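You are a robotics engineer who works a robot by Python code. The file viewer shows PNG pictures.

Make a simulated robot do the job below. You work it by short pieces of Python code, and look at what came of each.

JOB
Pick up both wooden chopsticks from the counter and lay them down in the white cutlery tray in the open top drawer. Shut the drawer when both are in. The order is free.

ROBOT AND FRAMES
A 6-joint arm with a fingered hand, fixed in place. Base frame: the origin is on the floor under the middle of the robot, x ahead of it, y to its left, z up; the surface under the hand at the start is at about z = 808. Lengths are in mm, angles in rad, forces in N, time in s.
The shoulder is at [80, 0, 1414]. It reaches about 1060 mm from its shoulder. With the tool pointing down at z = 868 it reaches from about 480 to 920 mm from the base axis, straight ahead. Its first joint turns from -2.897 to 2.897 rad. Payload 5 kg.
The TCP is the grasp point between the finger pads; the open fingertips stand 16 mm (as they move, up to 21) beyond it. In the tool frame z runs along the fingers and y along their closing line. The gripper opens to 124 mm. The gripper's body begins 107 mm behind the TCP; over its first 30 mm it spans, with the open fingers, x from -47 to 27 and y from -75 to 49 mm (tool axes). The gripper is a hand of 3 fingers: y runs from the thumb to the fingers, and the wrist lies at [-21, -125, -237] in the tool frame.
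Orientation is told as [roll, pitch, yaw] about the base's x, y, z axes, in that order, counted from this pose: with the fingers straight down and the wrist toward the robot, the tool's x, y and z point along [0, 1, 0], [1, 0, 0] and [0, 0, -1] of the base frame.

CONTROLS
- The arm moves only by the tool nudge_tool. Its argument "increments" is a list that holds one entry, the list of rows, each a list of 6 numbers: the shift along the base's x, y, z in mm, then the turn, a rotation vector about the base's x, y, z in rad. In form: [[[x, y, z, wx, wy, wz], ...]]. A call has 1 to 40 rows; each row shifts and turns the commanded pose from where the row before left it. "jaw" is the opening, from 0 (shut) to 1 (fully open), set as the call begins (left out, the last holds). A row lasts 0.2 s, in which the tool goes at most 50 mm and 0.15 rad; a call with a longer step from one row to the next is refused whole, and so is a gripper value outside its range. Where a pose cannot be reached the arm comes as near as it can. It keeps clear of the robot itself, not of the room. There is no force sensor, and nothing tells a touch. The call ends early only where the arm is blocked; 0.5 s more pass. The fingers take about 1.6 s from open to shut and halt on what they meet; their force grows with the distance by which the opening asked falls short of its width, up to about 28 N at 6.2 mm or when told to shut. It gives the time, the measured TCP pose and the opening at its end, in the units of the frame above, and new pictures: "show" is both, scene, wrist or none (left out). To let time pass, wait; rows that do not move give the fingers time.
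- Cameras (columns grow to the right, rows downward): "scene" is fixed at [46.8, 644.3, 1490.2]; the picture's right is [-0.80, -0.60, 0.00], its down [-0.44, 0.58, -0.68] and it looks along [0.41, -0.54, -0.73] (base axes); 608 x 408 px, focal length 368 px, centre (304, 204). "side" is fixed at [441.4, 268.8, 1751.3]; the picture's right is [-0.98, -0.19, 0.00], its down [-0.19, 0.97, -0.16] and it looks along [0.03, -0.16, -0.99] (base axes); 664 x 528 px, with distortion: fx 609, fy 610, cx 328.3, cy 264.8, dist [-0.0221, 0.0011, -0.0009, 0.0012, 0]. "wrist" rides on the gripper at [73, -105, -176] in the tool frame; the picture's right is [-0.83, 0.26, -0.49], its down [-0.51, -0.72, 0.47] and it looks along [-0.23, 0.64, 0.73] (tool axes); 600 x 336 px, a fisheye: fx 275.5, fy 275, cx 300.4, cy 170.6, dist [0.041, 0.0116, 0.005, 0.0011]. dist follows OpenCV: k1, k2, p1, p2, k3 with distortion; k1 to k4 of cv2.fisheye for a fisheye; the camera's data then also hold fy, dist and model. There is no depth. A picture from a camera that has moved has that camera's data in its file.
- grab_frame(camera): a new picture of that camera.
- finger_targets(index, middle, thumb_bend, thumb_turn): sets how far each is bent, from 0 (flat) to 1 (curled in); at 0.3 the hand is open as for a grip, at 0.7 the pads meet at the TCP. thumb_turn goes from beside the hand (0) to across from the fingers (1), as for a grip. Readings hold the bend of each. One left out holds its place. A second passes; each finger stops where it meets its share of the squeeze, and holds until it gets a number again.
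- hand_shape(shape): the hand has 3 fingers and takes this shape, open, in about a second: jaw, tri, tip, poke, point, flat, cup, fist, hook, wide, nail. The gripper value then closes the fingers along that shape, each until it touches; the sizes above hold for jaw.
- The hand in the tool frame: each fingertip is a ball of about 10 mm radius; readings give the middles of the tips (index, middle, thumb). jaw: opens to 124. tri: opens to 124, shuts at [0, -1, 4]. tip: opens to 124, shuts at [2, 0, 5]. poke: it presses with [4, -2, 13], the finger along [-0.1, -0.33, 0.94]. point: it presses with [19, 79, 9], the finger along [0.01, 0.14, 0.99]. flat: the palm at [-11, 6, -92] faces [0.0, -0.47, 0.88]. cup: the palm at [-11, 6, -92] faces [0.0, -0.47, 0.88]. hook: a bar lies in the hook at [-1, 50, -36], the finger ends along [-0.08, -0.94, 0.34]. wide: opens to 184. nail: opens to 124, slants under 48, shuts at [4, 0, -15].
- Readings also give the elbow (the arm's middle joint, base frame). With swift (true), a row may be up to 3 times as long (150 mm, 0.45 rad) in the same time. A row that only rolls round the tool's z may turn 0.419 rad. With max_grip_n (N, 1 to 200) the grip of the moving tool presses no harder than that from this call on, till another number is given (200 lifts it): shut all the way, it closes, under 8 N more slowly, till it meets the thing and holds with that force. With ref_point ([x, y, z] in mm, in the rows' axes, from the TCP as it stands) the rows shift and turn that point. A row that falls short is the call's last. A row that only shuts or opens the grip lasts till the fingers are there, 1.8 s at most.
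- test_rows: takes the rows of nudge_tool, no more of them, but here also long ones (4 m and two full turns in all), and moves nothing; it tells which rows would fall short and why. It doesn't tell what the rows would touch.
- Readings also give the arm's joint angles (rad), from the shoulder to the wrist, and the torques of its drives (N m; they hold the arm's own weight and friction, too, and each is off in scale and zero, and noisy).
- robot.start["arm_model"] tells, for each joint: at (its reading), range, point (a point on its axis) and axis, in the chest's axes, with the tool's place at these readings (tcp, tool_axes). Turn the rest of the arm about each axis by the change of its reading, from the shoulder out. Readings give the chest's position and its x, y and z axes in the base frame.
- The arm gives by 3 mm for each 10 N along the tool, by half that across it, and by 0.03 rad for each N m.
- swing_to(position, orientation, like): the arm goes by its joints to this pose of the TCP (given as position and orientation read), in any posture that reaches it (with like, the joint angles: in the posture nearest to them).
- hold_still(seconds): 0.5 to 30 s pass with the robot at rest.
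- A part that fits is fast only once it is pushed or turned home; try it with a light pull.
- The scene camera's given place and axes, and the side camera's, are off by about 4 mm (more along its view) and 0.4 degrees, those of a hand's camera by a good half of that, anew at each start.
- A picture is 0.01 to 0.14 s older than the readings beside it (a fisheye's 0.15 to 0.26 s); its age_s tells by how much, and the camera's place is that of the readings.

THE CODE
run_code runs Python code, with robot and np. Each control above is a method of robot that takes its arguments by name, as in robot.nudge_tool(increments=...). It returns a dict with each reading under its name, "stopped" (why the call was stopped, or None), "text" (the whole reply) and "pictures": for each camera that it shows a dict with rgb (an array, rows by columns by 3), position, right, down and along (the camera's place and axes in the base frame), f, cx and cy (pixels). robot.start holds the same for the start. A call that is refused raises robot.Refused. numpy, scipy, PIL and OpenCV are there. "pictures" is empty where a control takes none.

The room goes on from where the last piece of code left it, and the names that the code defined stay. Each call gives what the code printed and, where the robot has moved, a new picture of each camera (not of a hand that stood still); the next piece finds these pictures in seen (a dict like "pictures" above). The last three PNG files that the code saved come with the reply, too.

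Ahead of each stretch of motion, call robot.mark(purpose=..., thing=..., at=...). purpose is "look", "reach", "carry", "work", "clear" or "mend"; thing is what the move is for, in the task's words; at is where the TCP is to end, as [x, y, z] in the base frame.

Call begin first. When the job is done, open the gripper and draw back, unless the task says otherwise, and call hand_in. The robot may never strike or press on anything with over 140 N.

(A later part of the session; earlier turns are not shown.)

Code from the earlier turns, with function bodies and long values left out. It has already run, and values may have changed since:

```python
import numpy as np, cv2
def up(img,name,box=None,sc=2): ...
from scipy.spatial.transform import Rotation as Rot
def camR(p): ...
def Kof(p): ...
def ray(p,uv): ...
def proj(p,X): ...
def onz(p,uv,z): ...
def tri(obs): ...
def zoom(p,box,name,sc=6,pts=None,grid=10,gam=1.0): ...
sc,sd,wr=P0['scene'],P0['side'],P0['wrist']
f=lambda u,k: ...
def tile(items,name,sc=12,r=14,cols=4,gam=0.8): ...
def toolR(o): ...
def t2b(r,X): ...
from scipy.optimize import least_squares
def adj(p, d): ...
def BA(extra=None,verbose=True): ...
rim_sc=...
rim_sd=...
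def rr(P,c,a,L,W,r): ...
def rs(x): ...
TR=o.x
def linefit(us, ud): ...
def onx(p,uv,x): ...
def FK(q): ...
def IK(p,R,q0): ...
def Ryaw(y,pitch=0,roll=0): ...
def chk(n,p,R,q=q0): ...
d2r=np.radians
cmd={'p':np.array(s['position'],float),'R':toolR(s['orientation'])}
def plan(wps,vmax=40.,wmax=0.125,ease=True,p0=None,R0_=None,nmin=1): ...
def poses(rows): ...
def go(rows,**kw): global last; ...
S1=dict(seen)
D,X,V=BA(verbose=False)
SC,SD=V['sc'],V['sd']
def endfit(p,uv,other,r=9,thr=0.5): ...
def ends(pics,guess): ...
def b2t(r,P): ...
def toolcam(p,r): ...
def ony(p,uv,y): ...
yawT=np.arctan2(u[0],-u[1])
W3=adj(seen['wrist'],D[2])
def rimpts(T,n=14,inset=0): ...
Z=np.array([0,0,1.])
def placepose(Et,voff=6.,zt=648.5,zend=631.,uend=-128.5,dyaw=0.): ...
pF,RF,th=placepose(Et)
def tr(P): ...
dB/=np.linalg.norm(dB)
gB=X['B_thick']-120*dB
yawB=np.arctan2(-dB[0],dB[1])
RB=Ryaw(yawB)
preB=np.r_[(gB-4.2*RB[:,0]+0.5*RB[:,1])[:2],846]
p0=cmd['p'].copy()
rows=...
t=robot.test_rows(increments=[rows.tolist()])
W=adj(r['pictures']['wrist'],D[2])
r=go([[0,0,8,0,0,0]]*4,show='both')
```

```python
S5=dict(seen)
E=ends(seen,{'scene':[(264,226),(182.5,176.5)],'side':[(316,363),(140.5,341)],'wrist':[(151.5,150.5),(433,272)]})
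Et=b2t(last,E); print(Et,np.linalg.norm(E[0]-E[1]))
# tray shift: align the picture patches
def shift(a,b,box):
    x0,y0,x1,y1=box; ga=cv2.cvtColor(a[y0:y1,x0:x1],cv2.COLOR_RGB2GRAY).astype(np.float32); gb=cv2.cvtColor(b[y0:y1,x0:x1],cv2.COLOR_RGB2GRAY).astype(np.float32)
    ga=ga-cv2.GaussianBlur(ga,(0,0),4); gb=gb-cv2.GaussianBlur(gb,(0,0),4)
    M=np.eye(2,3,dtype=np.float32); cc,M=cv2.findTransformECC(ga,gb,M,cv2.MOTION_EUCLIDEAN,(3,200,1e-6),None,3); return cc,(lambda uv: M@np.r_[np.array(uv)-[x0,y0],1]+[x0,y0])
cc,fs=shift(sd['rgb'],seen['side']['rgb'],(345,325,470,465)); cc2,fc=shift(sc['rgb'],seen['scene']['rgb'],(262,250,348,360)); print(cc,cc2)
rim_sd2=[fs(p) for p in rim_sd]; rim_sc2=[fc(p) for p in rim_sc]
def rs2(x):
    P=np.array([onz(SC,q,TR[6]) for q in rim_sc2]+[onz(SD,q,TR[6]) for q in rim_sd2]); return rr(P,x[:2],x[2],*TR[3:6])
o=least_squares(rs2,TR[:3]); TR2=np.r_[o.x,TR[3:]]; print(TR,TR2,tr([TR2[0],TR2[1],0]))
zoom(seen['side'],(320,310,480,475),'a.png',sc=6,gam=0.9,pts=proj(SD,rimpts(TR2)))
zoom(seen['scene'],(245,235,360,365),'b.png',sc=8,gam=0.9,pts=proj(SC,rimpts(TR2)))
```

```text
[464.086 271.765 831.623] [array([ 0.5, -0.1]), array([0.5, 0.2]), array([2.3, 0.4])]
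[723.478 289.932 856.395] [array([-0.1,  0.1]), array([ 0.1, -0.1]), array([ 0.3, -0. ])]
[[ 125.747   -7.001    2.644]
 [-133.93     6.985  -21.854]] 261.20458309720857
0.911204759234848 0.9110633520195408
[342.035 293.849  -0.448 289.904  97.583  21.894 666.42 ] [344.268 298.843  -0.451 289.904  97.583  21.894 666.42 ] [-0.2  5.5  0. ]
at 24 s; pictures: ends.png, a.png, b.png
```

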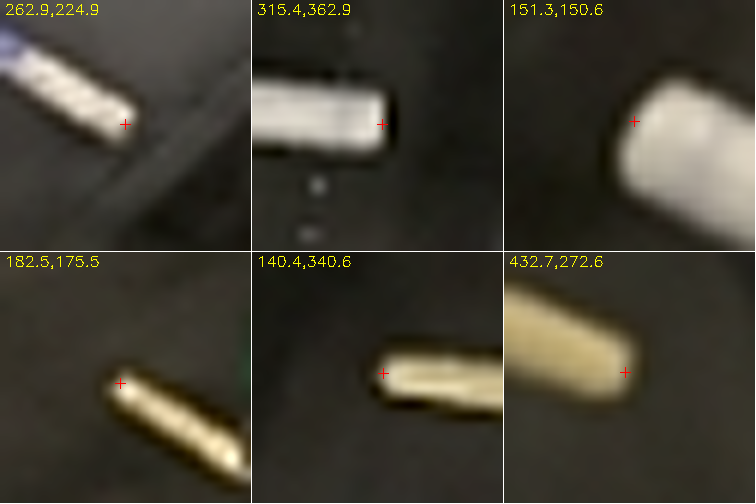

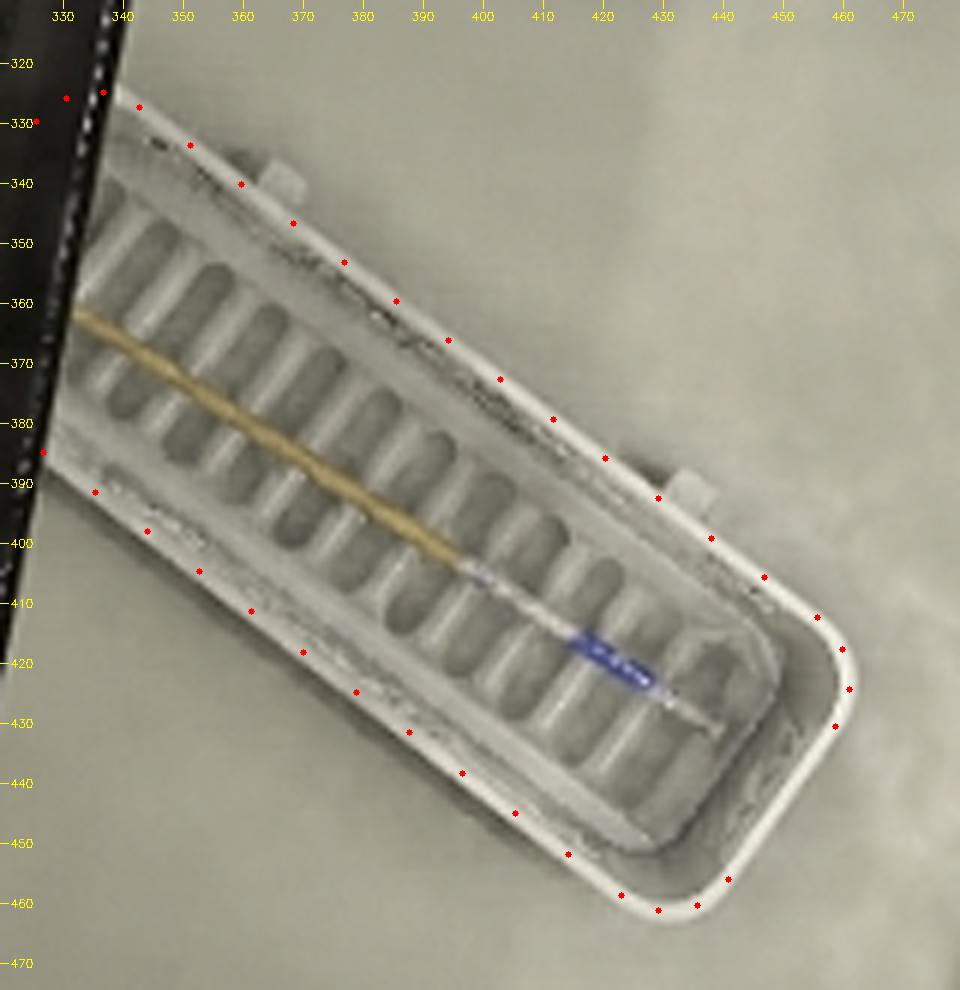

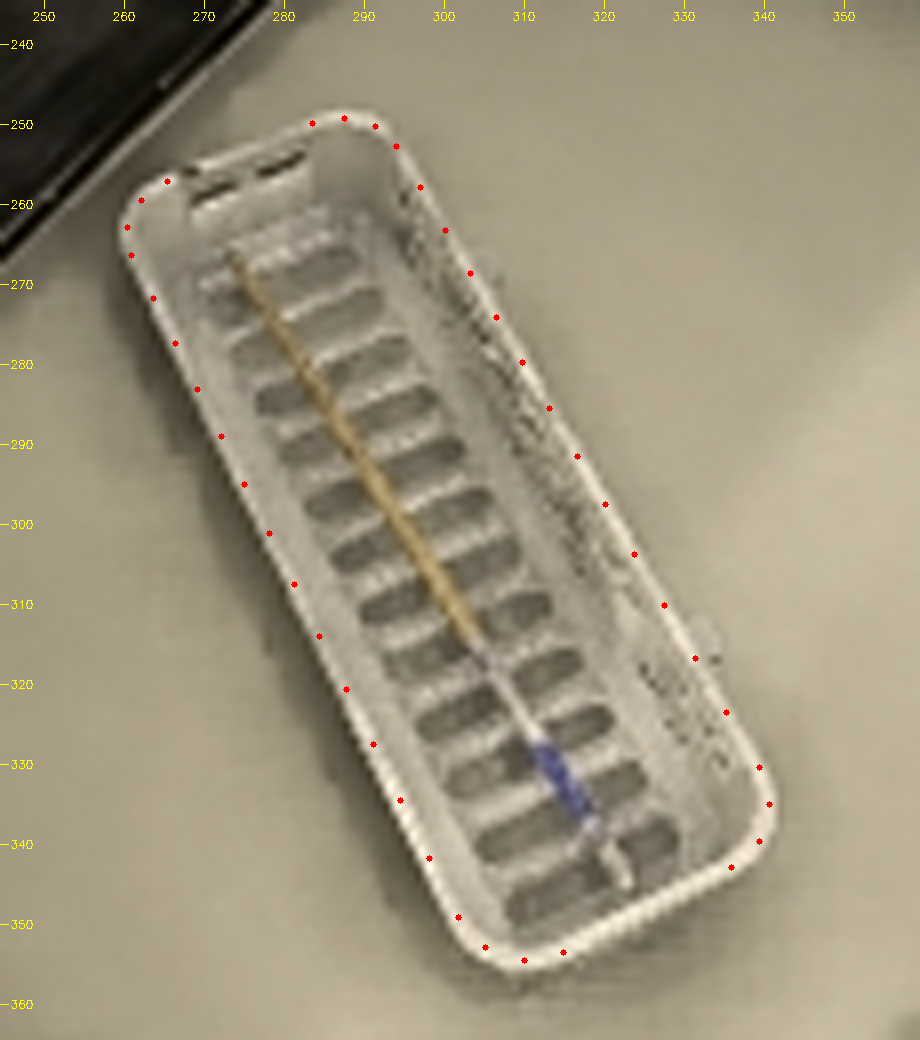

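```python
C=np.array([TR2[0],TR2[1],0]); u=np.array([np.cos(TR2[2]),np.sin(TR2[2]),0]); v=np.array([-u[1],u[0],0]); yawT=np.arctan2(u[0],-u[1]); RT=Ryaw(yawT)
print('first stick',tr(onz(SD,(439.5,431.7),630.5)),tr(onz(SD,(332,361.5),630)),tr(onz(SC,(273.3,265.7),630)),tr(onz(SC,(323.3,345.5),630.5)))
def placeR(th,roll,dyaw): return Rot.from_rotvec(v*d2r(th)).as_matrix()@Rot.from_rotvec(-u*d2r(roll)).as_matrix()@Ryaw(yawT+d2r(dyaw))
Rh=placeR(-5,3,1)
pT=C-48*u-8*v+Z*730
wps=[([570,282,872],Ryaw(yawB-0.03)),([450,293,885],Ryaw(d2r(78))),([325,306,858],placeR(-1,1,3)),(pT+[0,0,65],placeR(-3,2,1)),(pT,Rh)]
rows=plan(wps,vmax=36,wmax=0.12)
for p,R in poses(rows):
    e=p+Et@R.T; print(np.round(p),np.round(e[0]),np.round(e[1]))
print('thumb IP z',(Rh@[3,-40,-26])[2],'index',(Rh@[5,40,-26])[2])
t=robot.test_rows(increments=[rows.tolist()]); print(len(rows),t['text'])
if 'every row is in reach' in t['text']:
    r=go(rows)
    S6={c:robot.grab_frame(camera=c)['pictures'][c] for c in ('scene','side','wrist')}; W6=adj(S6['wrist'],D[2]); Eb=t2b(r,Et)
    zoom(W6,(135,125,460,336),'a.png',sc=4,gam=0.8,pts=proj(W6,np.r_[Eb,rimpts(TR2)]))
    zoom(S6['scene'],(250,215,400,365),'b.png',sc=7,gam=0.8,pts=proj(SC,Eb))
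    zoom(S6['side'],(320,310,500,475),'c.png',sc=6,gam=0.8,pts=proj(SD,Eb))
```

```text
first stick [-126.5   -5.9  630.5] [102.3  10.6 630. ] [133.6  11.3 630. ] [-125.2   -6.3  630.5]
[587. 282. 845.] [461. 273. 842.] [720. 290. 867.]
[576. 282. 867.] [450. 275. 865.] [710. 288. 889.]
[542. 284. 878.] [417. 284. 876.] [677. 283. 900.]
[507. 287. 883.] [381. 295. 880.] [641. 279. 904.]
[471. 291. 885.] [346. 306. 882.] [604. 274. 906.]
[436. 294. 885.] [312. 316. 882.] [568. 270. 906.]
[400. 298. 881.] [278. 327. 878.] [531. 266. 903.]
[365. 301. 874.] [244. 336. 870.] [494. 263. 896.]
[332. 305. 862.] [213. 346. 858.] [458. 261. 885.]
[309. 310. 836.] [191. 354. 830.] [433. 262. 861.]
[298. 312. 802.] [181. 359. 793.] [422. 264. 830.]
[298. 313. 766.] [181. 359. 755.] [421. 264. 796.]
[298. 313. 741.] [181. 359. 728.] [421. 265. 773.]
[298. 313. 730.] [181. 359. 717.] [420. 265. 763.]
thumb IP z 27.752865532836797 index 23.288405310182146
14 every row is in reach
fingertips at the last pose, as now bent (base frame): [[295.0, 324.0, 742.0], [304.0, 309.0, 797.0], [289.0, 304.0, 746.0]]
clock: 26.8
position: [298.6, 311.5, 727.2]
orientation: [-0.085, 0.052, 1.13]
grip_width: 0.0
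shape: nail
bend: [0.75, 0.99, 0.53, 1.0]
fingertips: [[7.2, 9.4, -13.6], [-11.5, -2.9, -68.0], [3.1, -10.6, -17.2]]
joint angles: [-0.887, -0.332, 0.0, 1.911, 0.086, -0.988, -0.3]
joint torques: [-0.33, 5.17, 0.41, 11.96, 0.46, 1.38, 0.0]
elbow: [16.5, -76.9, 1008.0]
joints allow a turn about the tool's z of: [2.094, -1.92]
chest position: [-0.5, 0.4, 1413.6]
chest axes: [[1.0, 0.0, 0.0001], [0.0, 1.0, 0.0], [-0.0001, 0.0, 1.0]]
cmd [297.583 312.572 730.   ] [-0.086  0.054  1.132] stopped None
at 27 s; pictures: scene, wrist, side, a.png, b.png, c.png
```

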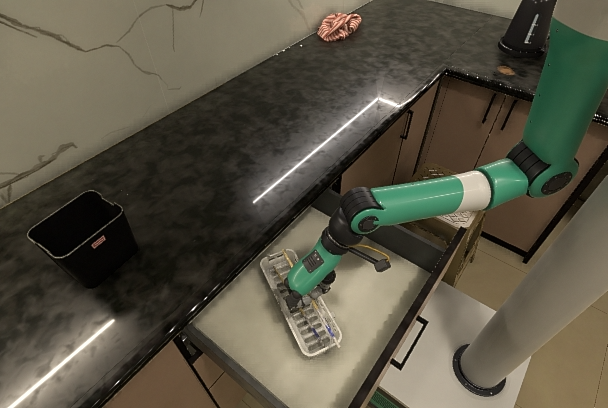

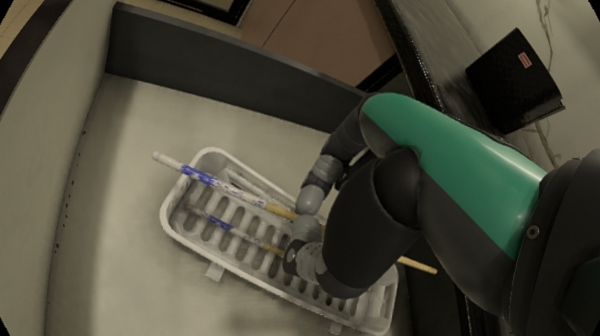

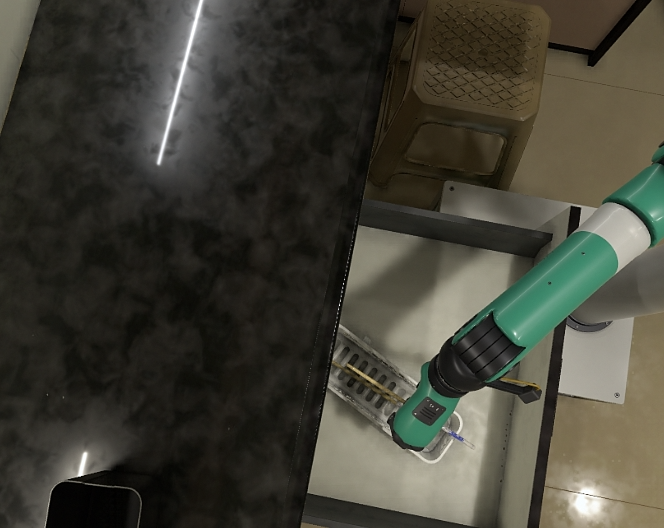

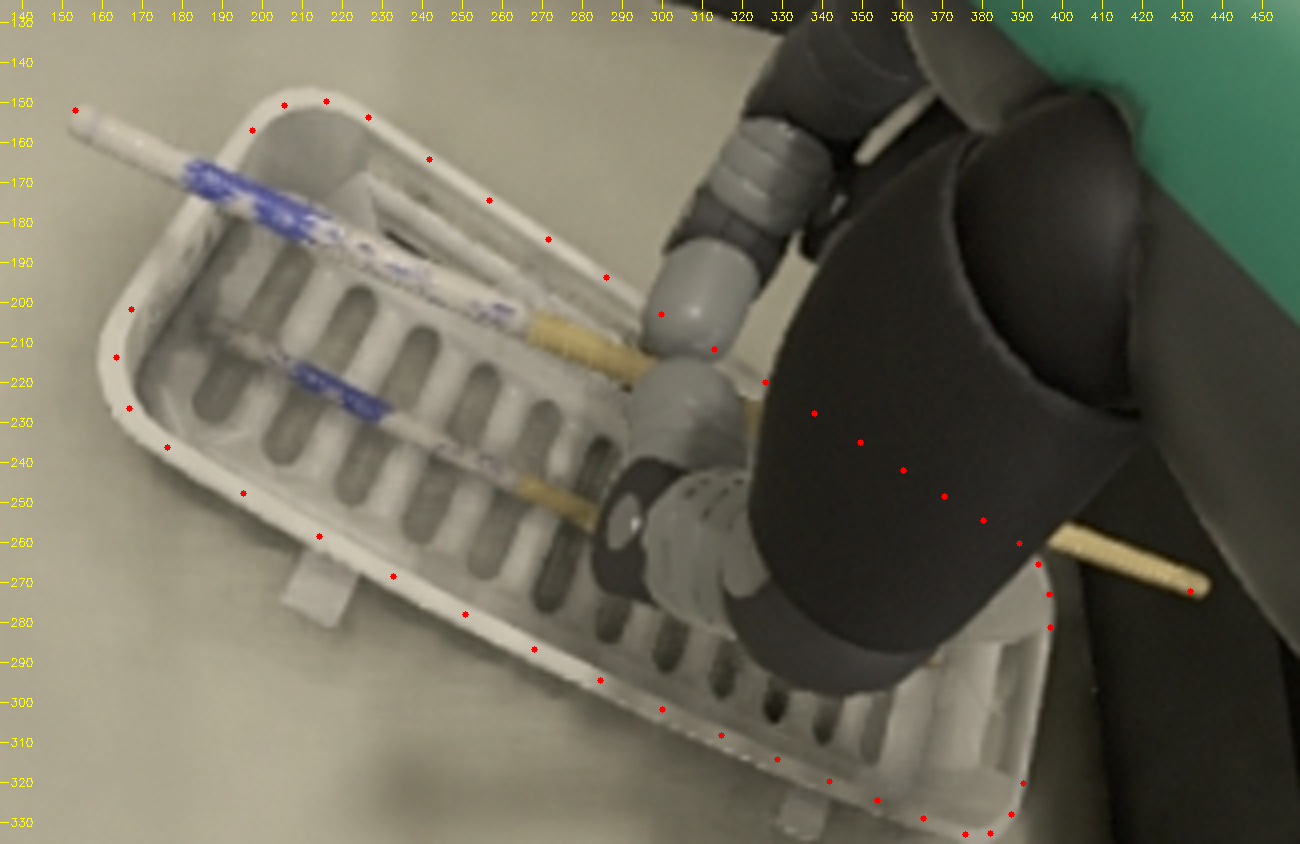

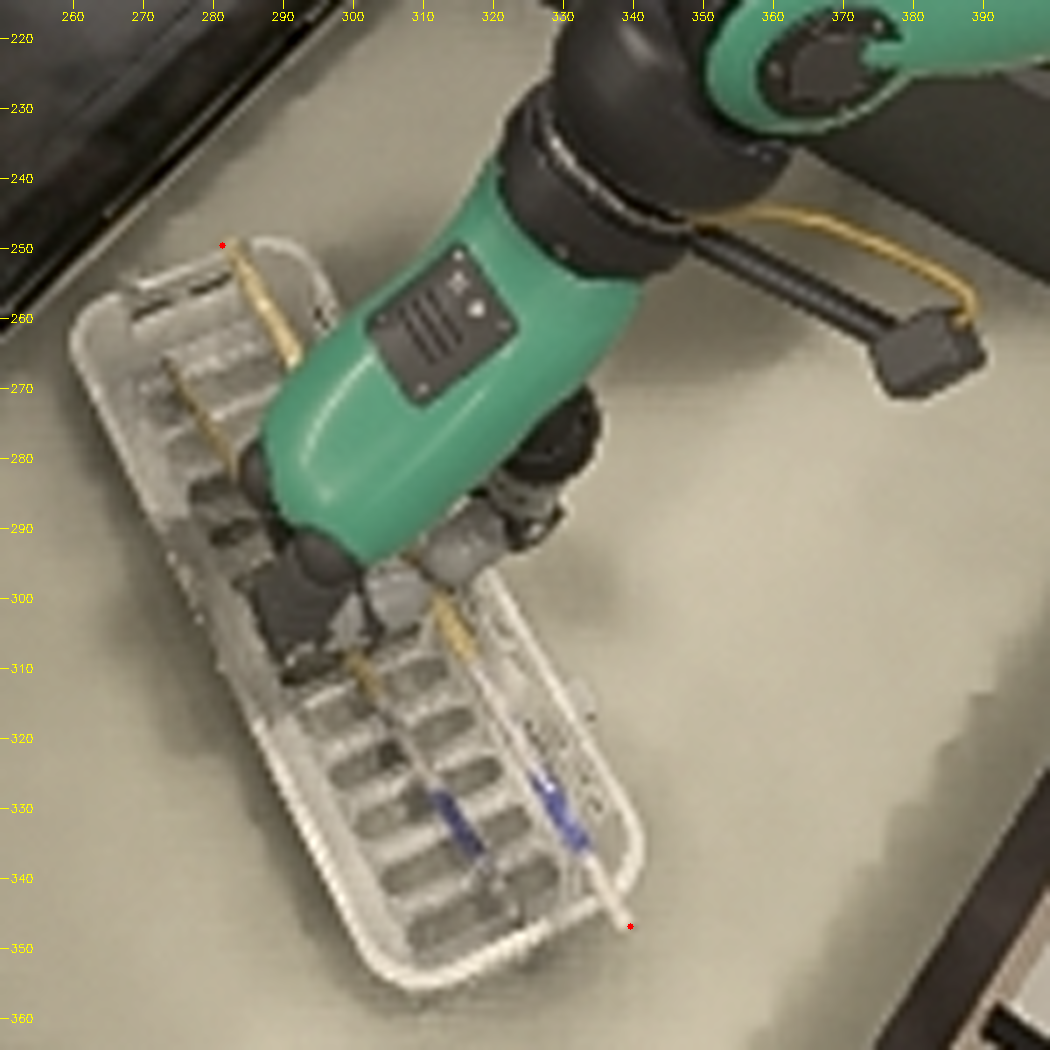

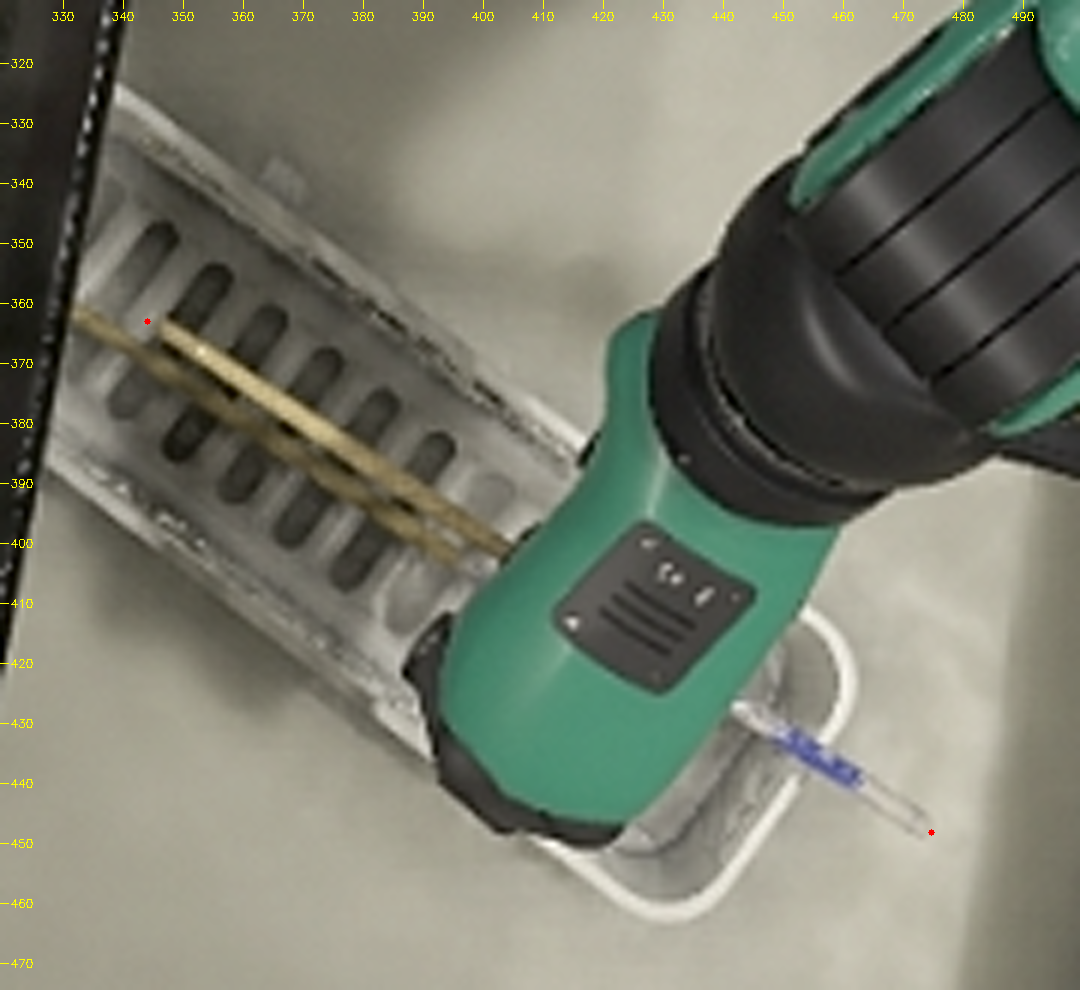

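```python
e0=tri([(SC,np.array((338.8,347.0))),(SD,np.array((473.8,447.7))),(W6,np.array((152.3,153.5)))]); e1=tri([(SC,np.array((282.7,248.8))),(SD,np.array((346,363.3))),(W6,np.array((436.8,271.3)))])
Et=b2t(last,[e0[0],e1[0]]); print(e0,e1,Et,np.linalg.norm(Et[0]-Et[1]))
zt=655.
th=min(np.arange(-20,5,.1),key=lambda t:abs(zt+(placeR(t,6,1)@Et[0])[2]-631.5)); RF=placeR(th,6,1)
pF=C+u*(-128.5-(RF@Et[0])@u)-8.5*v+Z*zt; print(th,pF)
rows=plan([(pF+Z*52-u*8,placeR((th-5)/2,4.5,1)),(pF+Z*26,RF),(pF,RF)],vmax=16,wmax=0.05)
for p,R in poses(rows):
    e=p+Et@R.T; print(tr(p),tr(e[0]),tr(e[1]))
t=robot.test_rows(increments=[rows.tolist()]); print(t['text'])
r=go(rows)
W=adj(robot.grab_frame(camera='wrist')['pictures']['wrist'],D[2])
zoom(W,(130,110,480,336),'a.png',sc=4,gam=0.8,pts=proj(W,rimpts(TR2)))
zoom(robot.grab_frame(camera='scene')['pictures']['scene'],(250,215,400,365),'b.png',sc=7,gam=0.8)
```

```text
(array([182.832, 358.009, 711.445]), [array([0.5, 0.2]), array([0.1, 0.3]), array([1.6, 0.5])]) (array([417.618, 263.062, 766.878]), [array([-0.4, -0.2]), array([0.4, 0.2]), array([-0.4,  0.5])]) [[ 125.464   -6.501    5.483]
 [-131.239    4.901  -28.95 ]] 259.2530010542363
-8.69999999999984 [335.794 293.504 655.   ]
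[-44.   -8.1 728.8] [-168.4  -17.   712.7] [ 84.    0.7 768.9]
[-35.1  -8.2 725.3] [-159.4  -17.2  708.5] [ 92.7   0.7 766. ]
[-23.4  -8.4 718.2] [-147.6  -17.4  700.2] [104.    0.7 760.1]
[-14.1  -8.5 708.2] [-138.   -17.6  688.7] [112.8   0.9 751.8]
[ -8.2  -8.5 695.8] [-131.7  -17.7  674.1] [117.8   1.3 741.7]
[ -5.3  -8.5 682.5] [-128.5  -17.7  659. ] [120.1   1.7 730. ]
[ -5.3  -8.5 668.7] [-128.5  -17.7  645.3] [120.1   1.7 716.3]
[ -5.3  -8.5 659.1] [-128.5  -17.7  635.7] [120.1   1.7 706.7]
[ -5.3  -8.5 655. ] [-128.5  -17.7  631.5] [120.1   1.7 702.6]
every row is in reach
fingertips at the last pose, as now bent (base frame): [[333.0, 306.0, 666.0], [340.0, 296.0, 723.0], [327.0, 287.0, 672.0]]
clock: 29.1
position: [335.9, 292.1, 653.8]
orientation: [-0.153, 0.11, 1.118]
grip_width: 0.0
shape: nail
bend: [0.75, 0.99, 0.53, 1.0]
fingertips: [[7.2, 9.4, -13.6], [-11.5, -2.9, -68.0], [3.1, -10.6, -17.2]]
joint angles: [-0.812, -0.255, 0.0, 1.669, 0.052, -0.862, -0.387]
joint torques: [0.15, 7.07, 0.5, 11.12, 0.47, 1.17, 0.04]
elbow: [31.8, -48.8, 998.2]
joints allow a turn about the tool's z of: [2.967, -2.793]
chest position: [-0.4, 0.4, 1413.6]
chest axes: [[1.0, 0.0, 0.0], [0.0, 1.0, 0.0], [0.0, 0.0, 1.0]]
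cmd [335.794 293.504 655.   ] [-0.151  0.106  1.121] stopped None
at 29 s; pictures: scene, wrist, side, a.png, b.png
```

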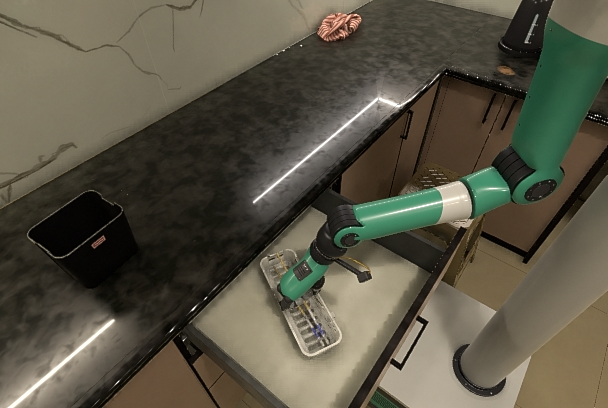

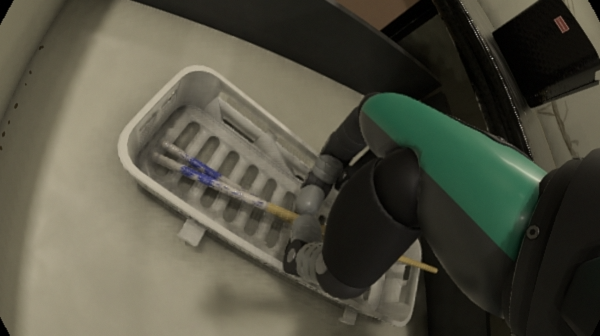

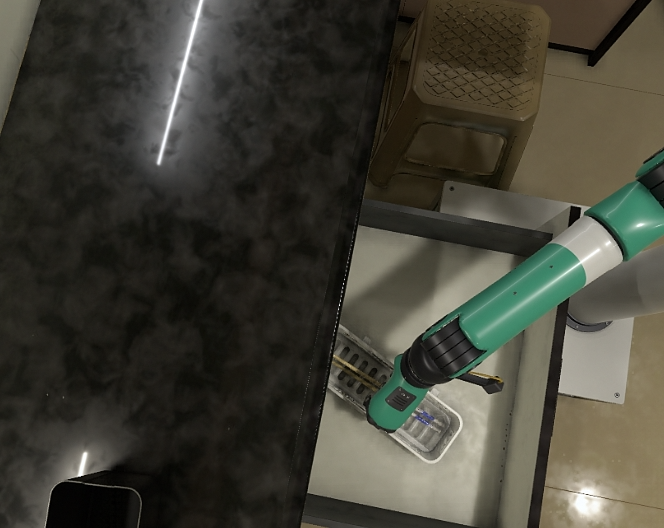

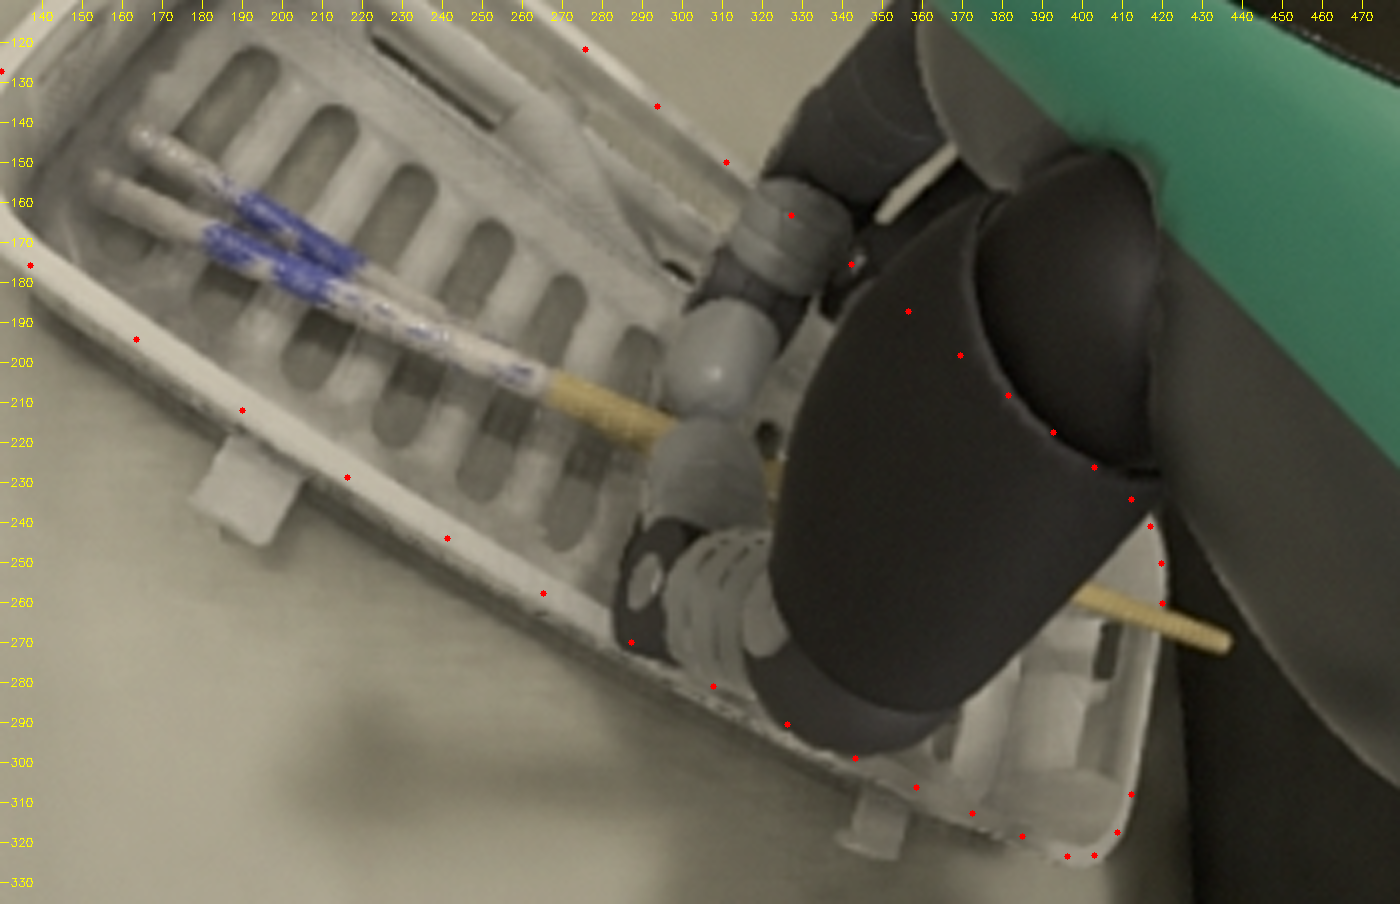

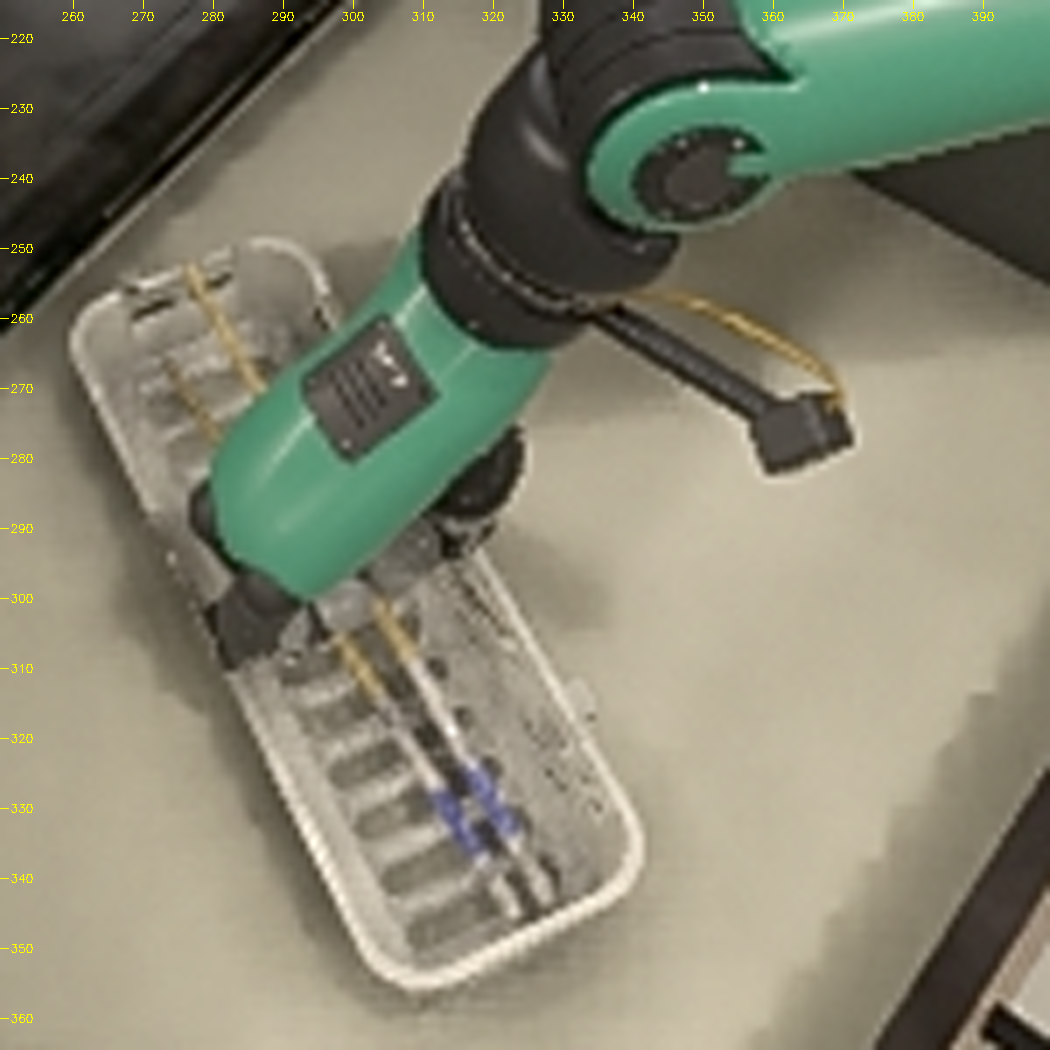

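```python
robot.mark(purpose='clear',thing='near wooden chopstick',at=[320.,295.,800.])
r=go([np.zeros(6),np.zeros(6),np.zeros(6)],jaw=0.085)
W=adj(robot.grab_frame(camera='wrist')['pictures']['wrist'],D[2])
zoom(W,(130,110,480,336),'a.png',sc=4,gam=0.8,pts=proj(W,rimpts(TR2)))
zoom(robot.grab_frame(camera='scene')['pictures']['scene'],(250,215,400,365),'b.png',sc=7,gam=0.8)
```

```text
clock: 30.4
position: [335.8, 292.0, 653.9]
orientation: [-0.153, 0.11, 1.118]
grip_width: 9.7
shape: nail
bend: [0.74, 0.93, 0.5, 1.0]
fingertips: [[5.6, 15.7, -14.4], [-11.5, -4.2, -56.8], [3.2, -15.9, -15.3]]
joint angles: [-0.812, -0.257, 0.0, 1.669, 0.052, -0.86, -0.387]
joint torques: [-0.3, 7.12, 0.45, 11.42, 0.44, 1.22, 0.04]
elbow: [31.8, -48.8, 998.2]
joints allow a turn about the tool's z of: [2.967, -2.793]
chest position: [-0.4, 0.4, 1413.6]
chest axes: [[1.0, 0.0001, 0.0], [-0.0001, 1.0, 0.0], [0.0, 0.0, 1.0]]
cmd [335.794 293.504 655.   ] [-0.151  0.106  1.121] stopped None
at 30 s; pictures: scene, wrist, side, a.png, b.png
```

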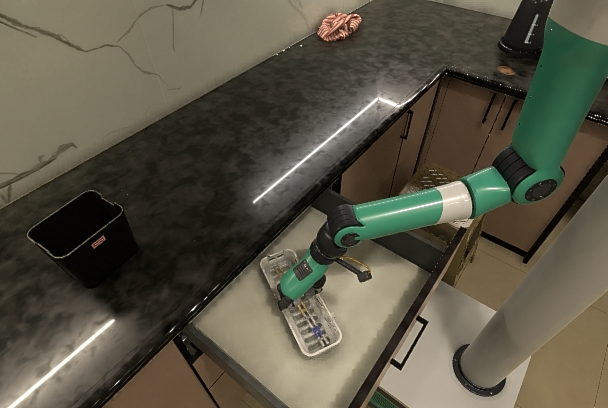

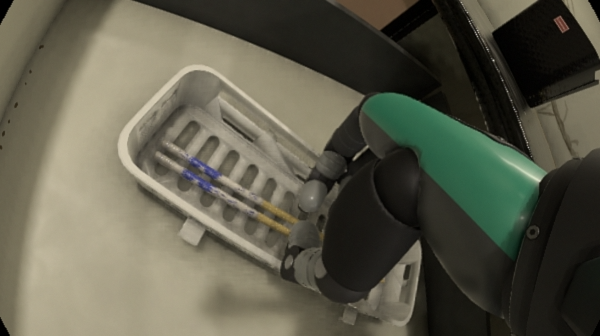

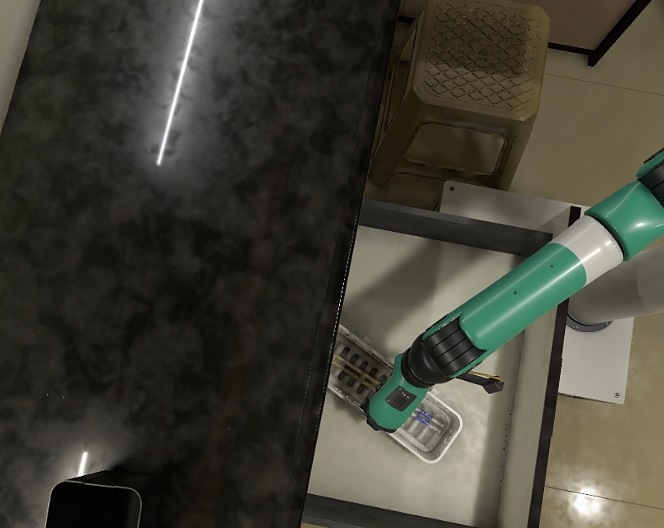

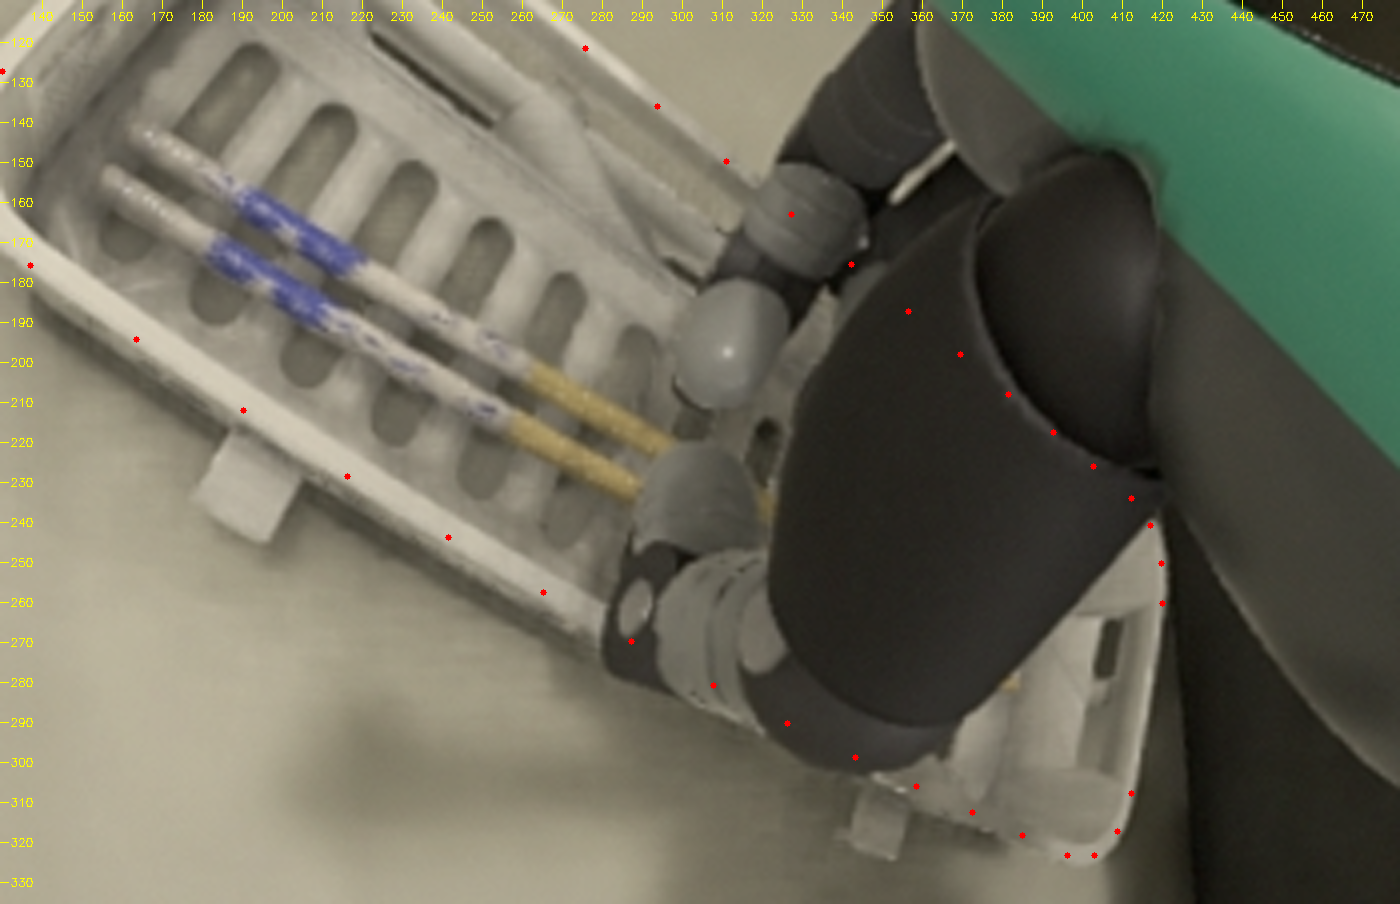

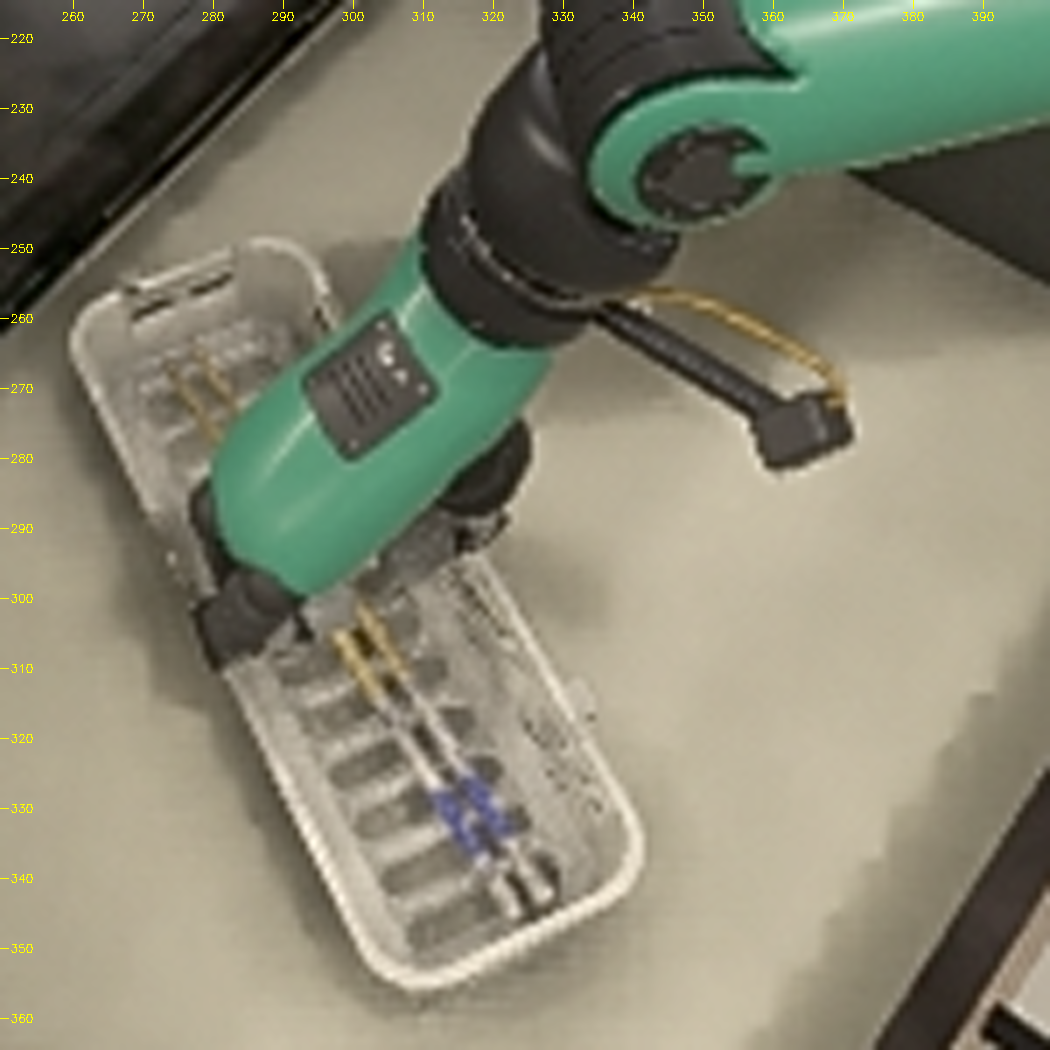

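```python
def vline(items):
    A=[];b=[]
    for p,uvs in items:
        for q in uvs:
            d=ray(p,q)[:2]; n=np.array([-d[1],d[0]])/np.linalg.norm(d); A.append(n); b.append(n@p['position'][:2])
    x=np.linalg.lstsq(np.array(A),np.array(b),rcond=None)[0]; return x,np.array(A)@x-b
print(vline([(SC,[(173.3,340),(200,381),(217,406.5)]),(W3,[(387,56),(352.5,92)])]))
W7=adj(robot.grab_frame(camera='wrist')['pictures']['wrist'],D[2])
zoom(W6,(320,20,440,120),'a.png',sc=9,gam=0.45)
zoom(seen['scene'],(150,310,250,408),'b.png',sc=9,gam=0.45)
zoom(S1['scene'],(300,100,470,240),'c.png',sc=6,gam=0.5)
```

```text
(array([461.495, 566.72 ]), array([-0.766, -0.294,  1.057,  0.05 , -0.046]))
at 30 s; pictures: a.png, b.png, c.png
```

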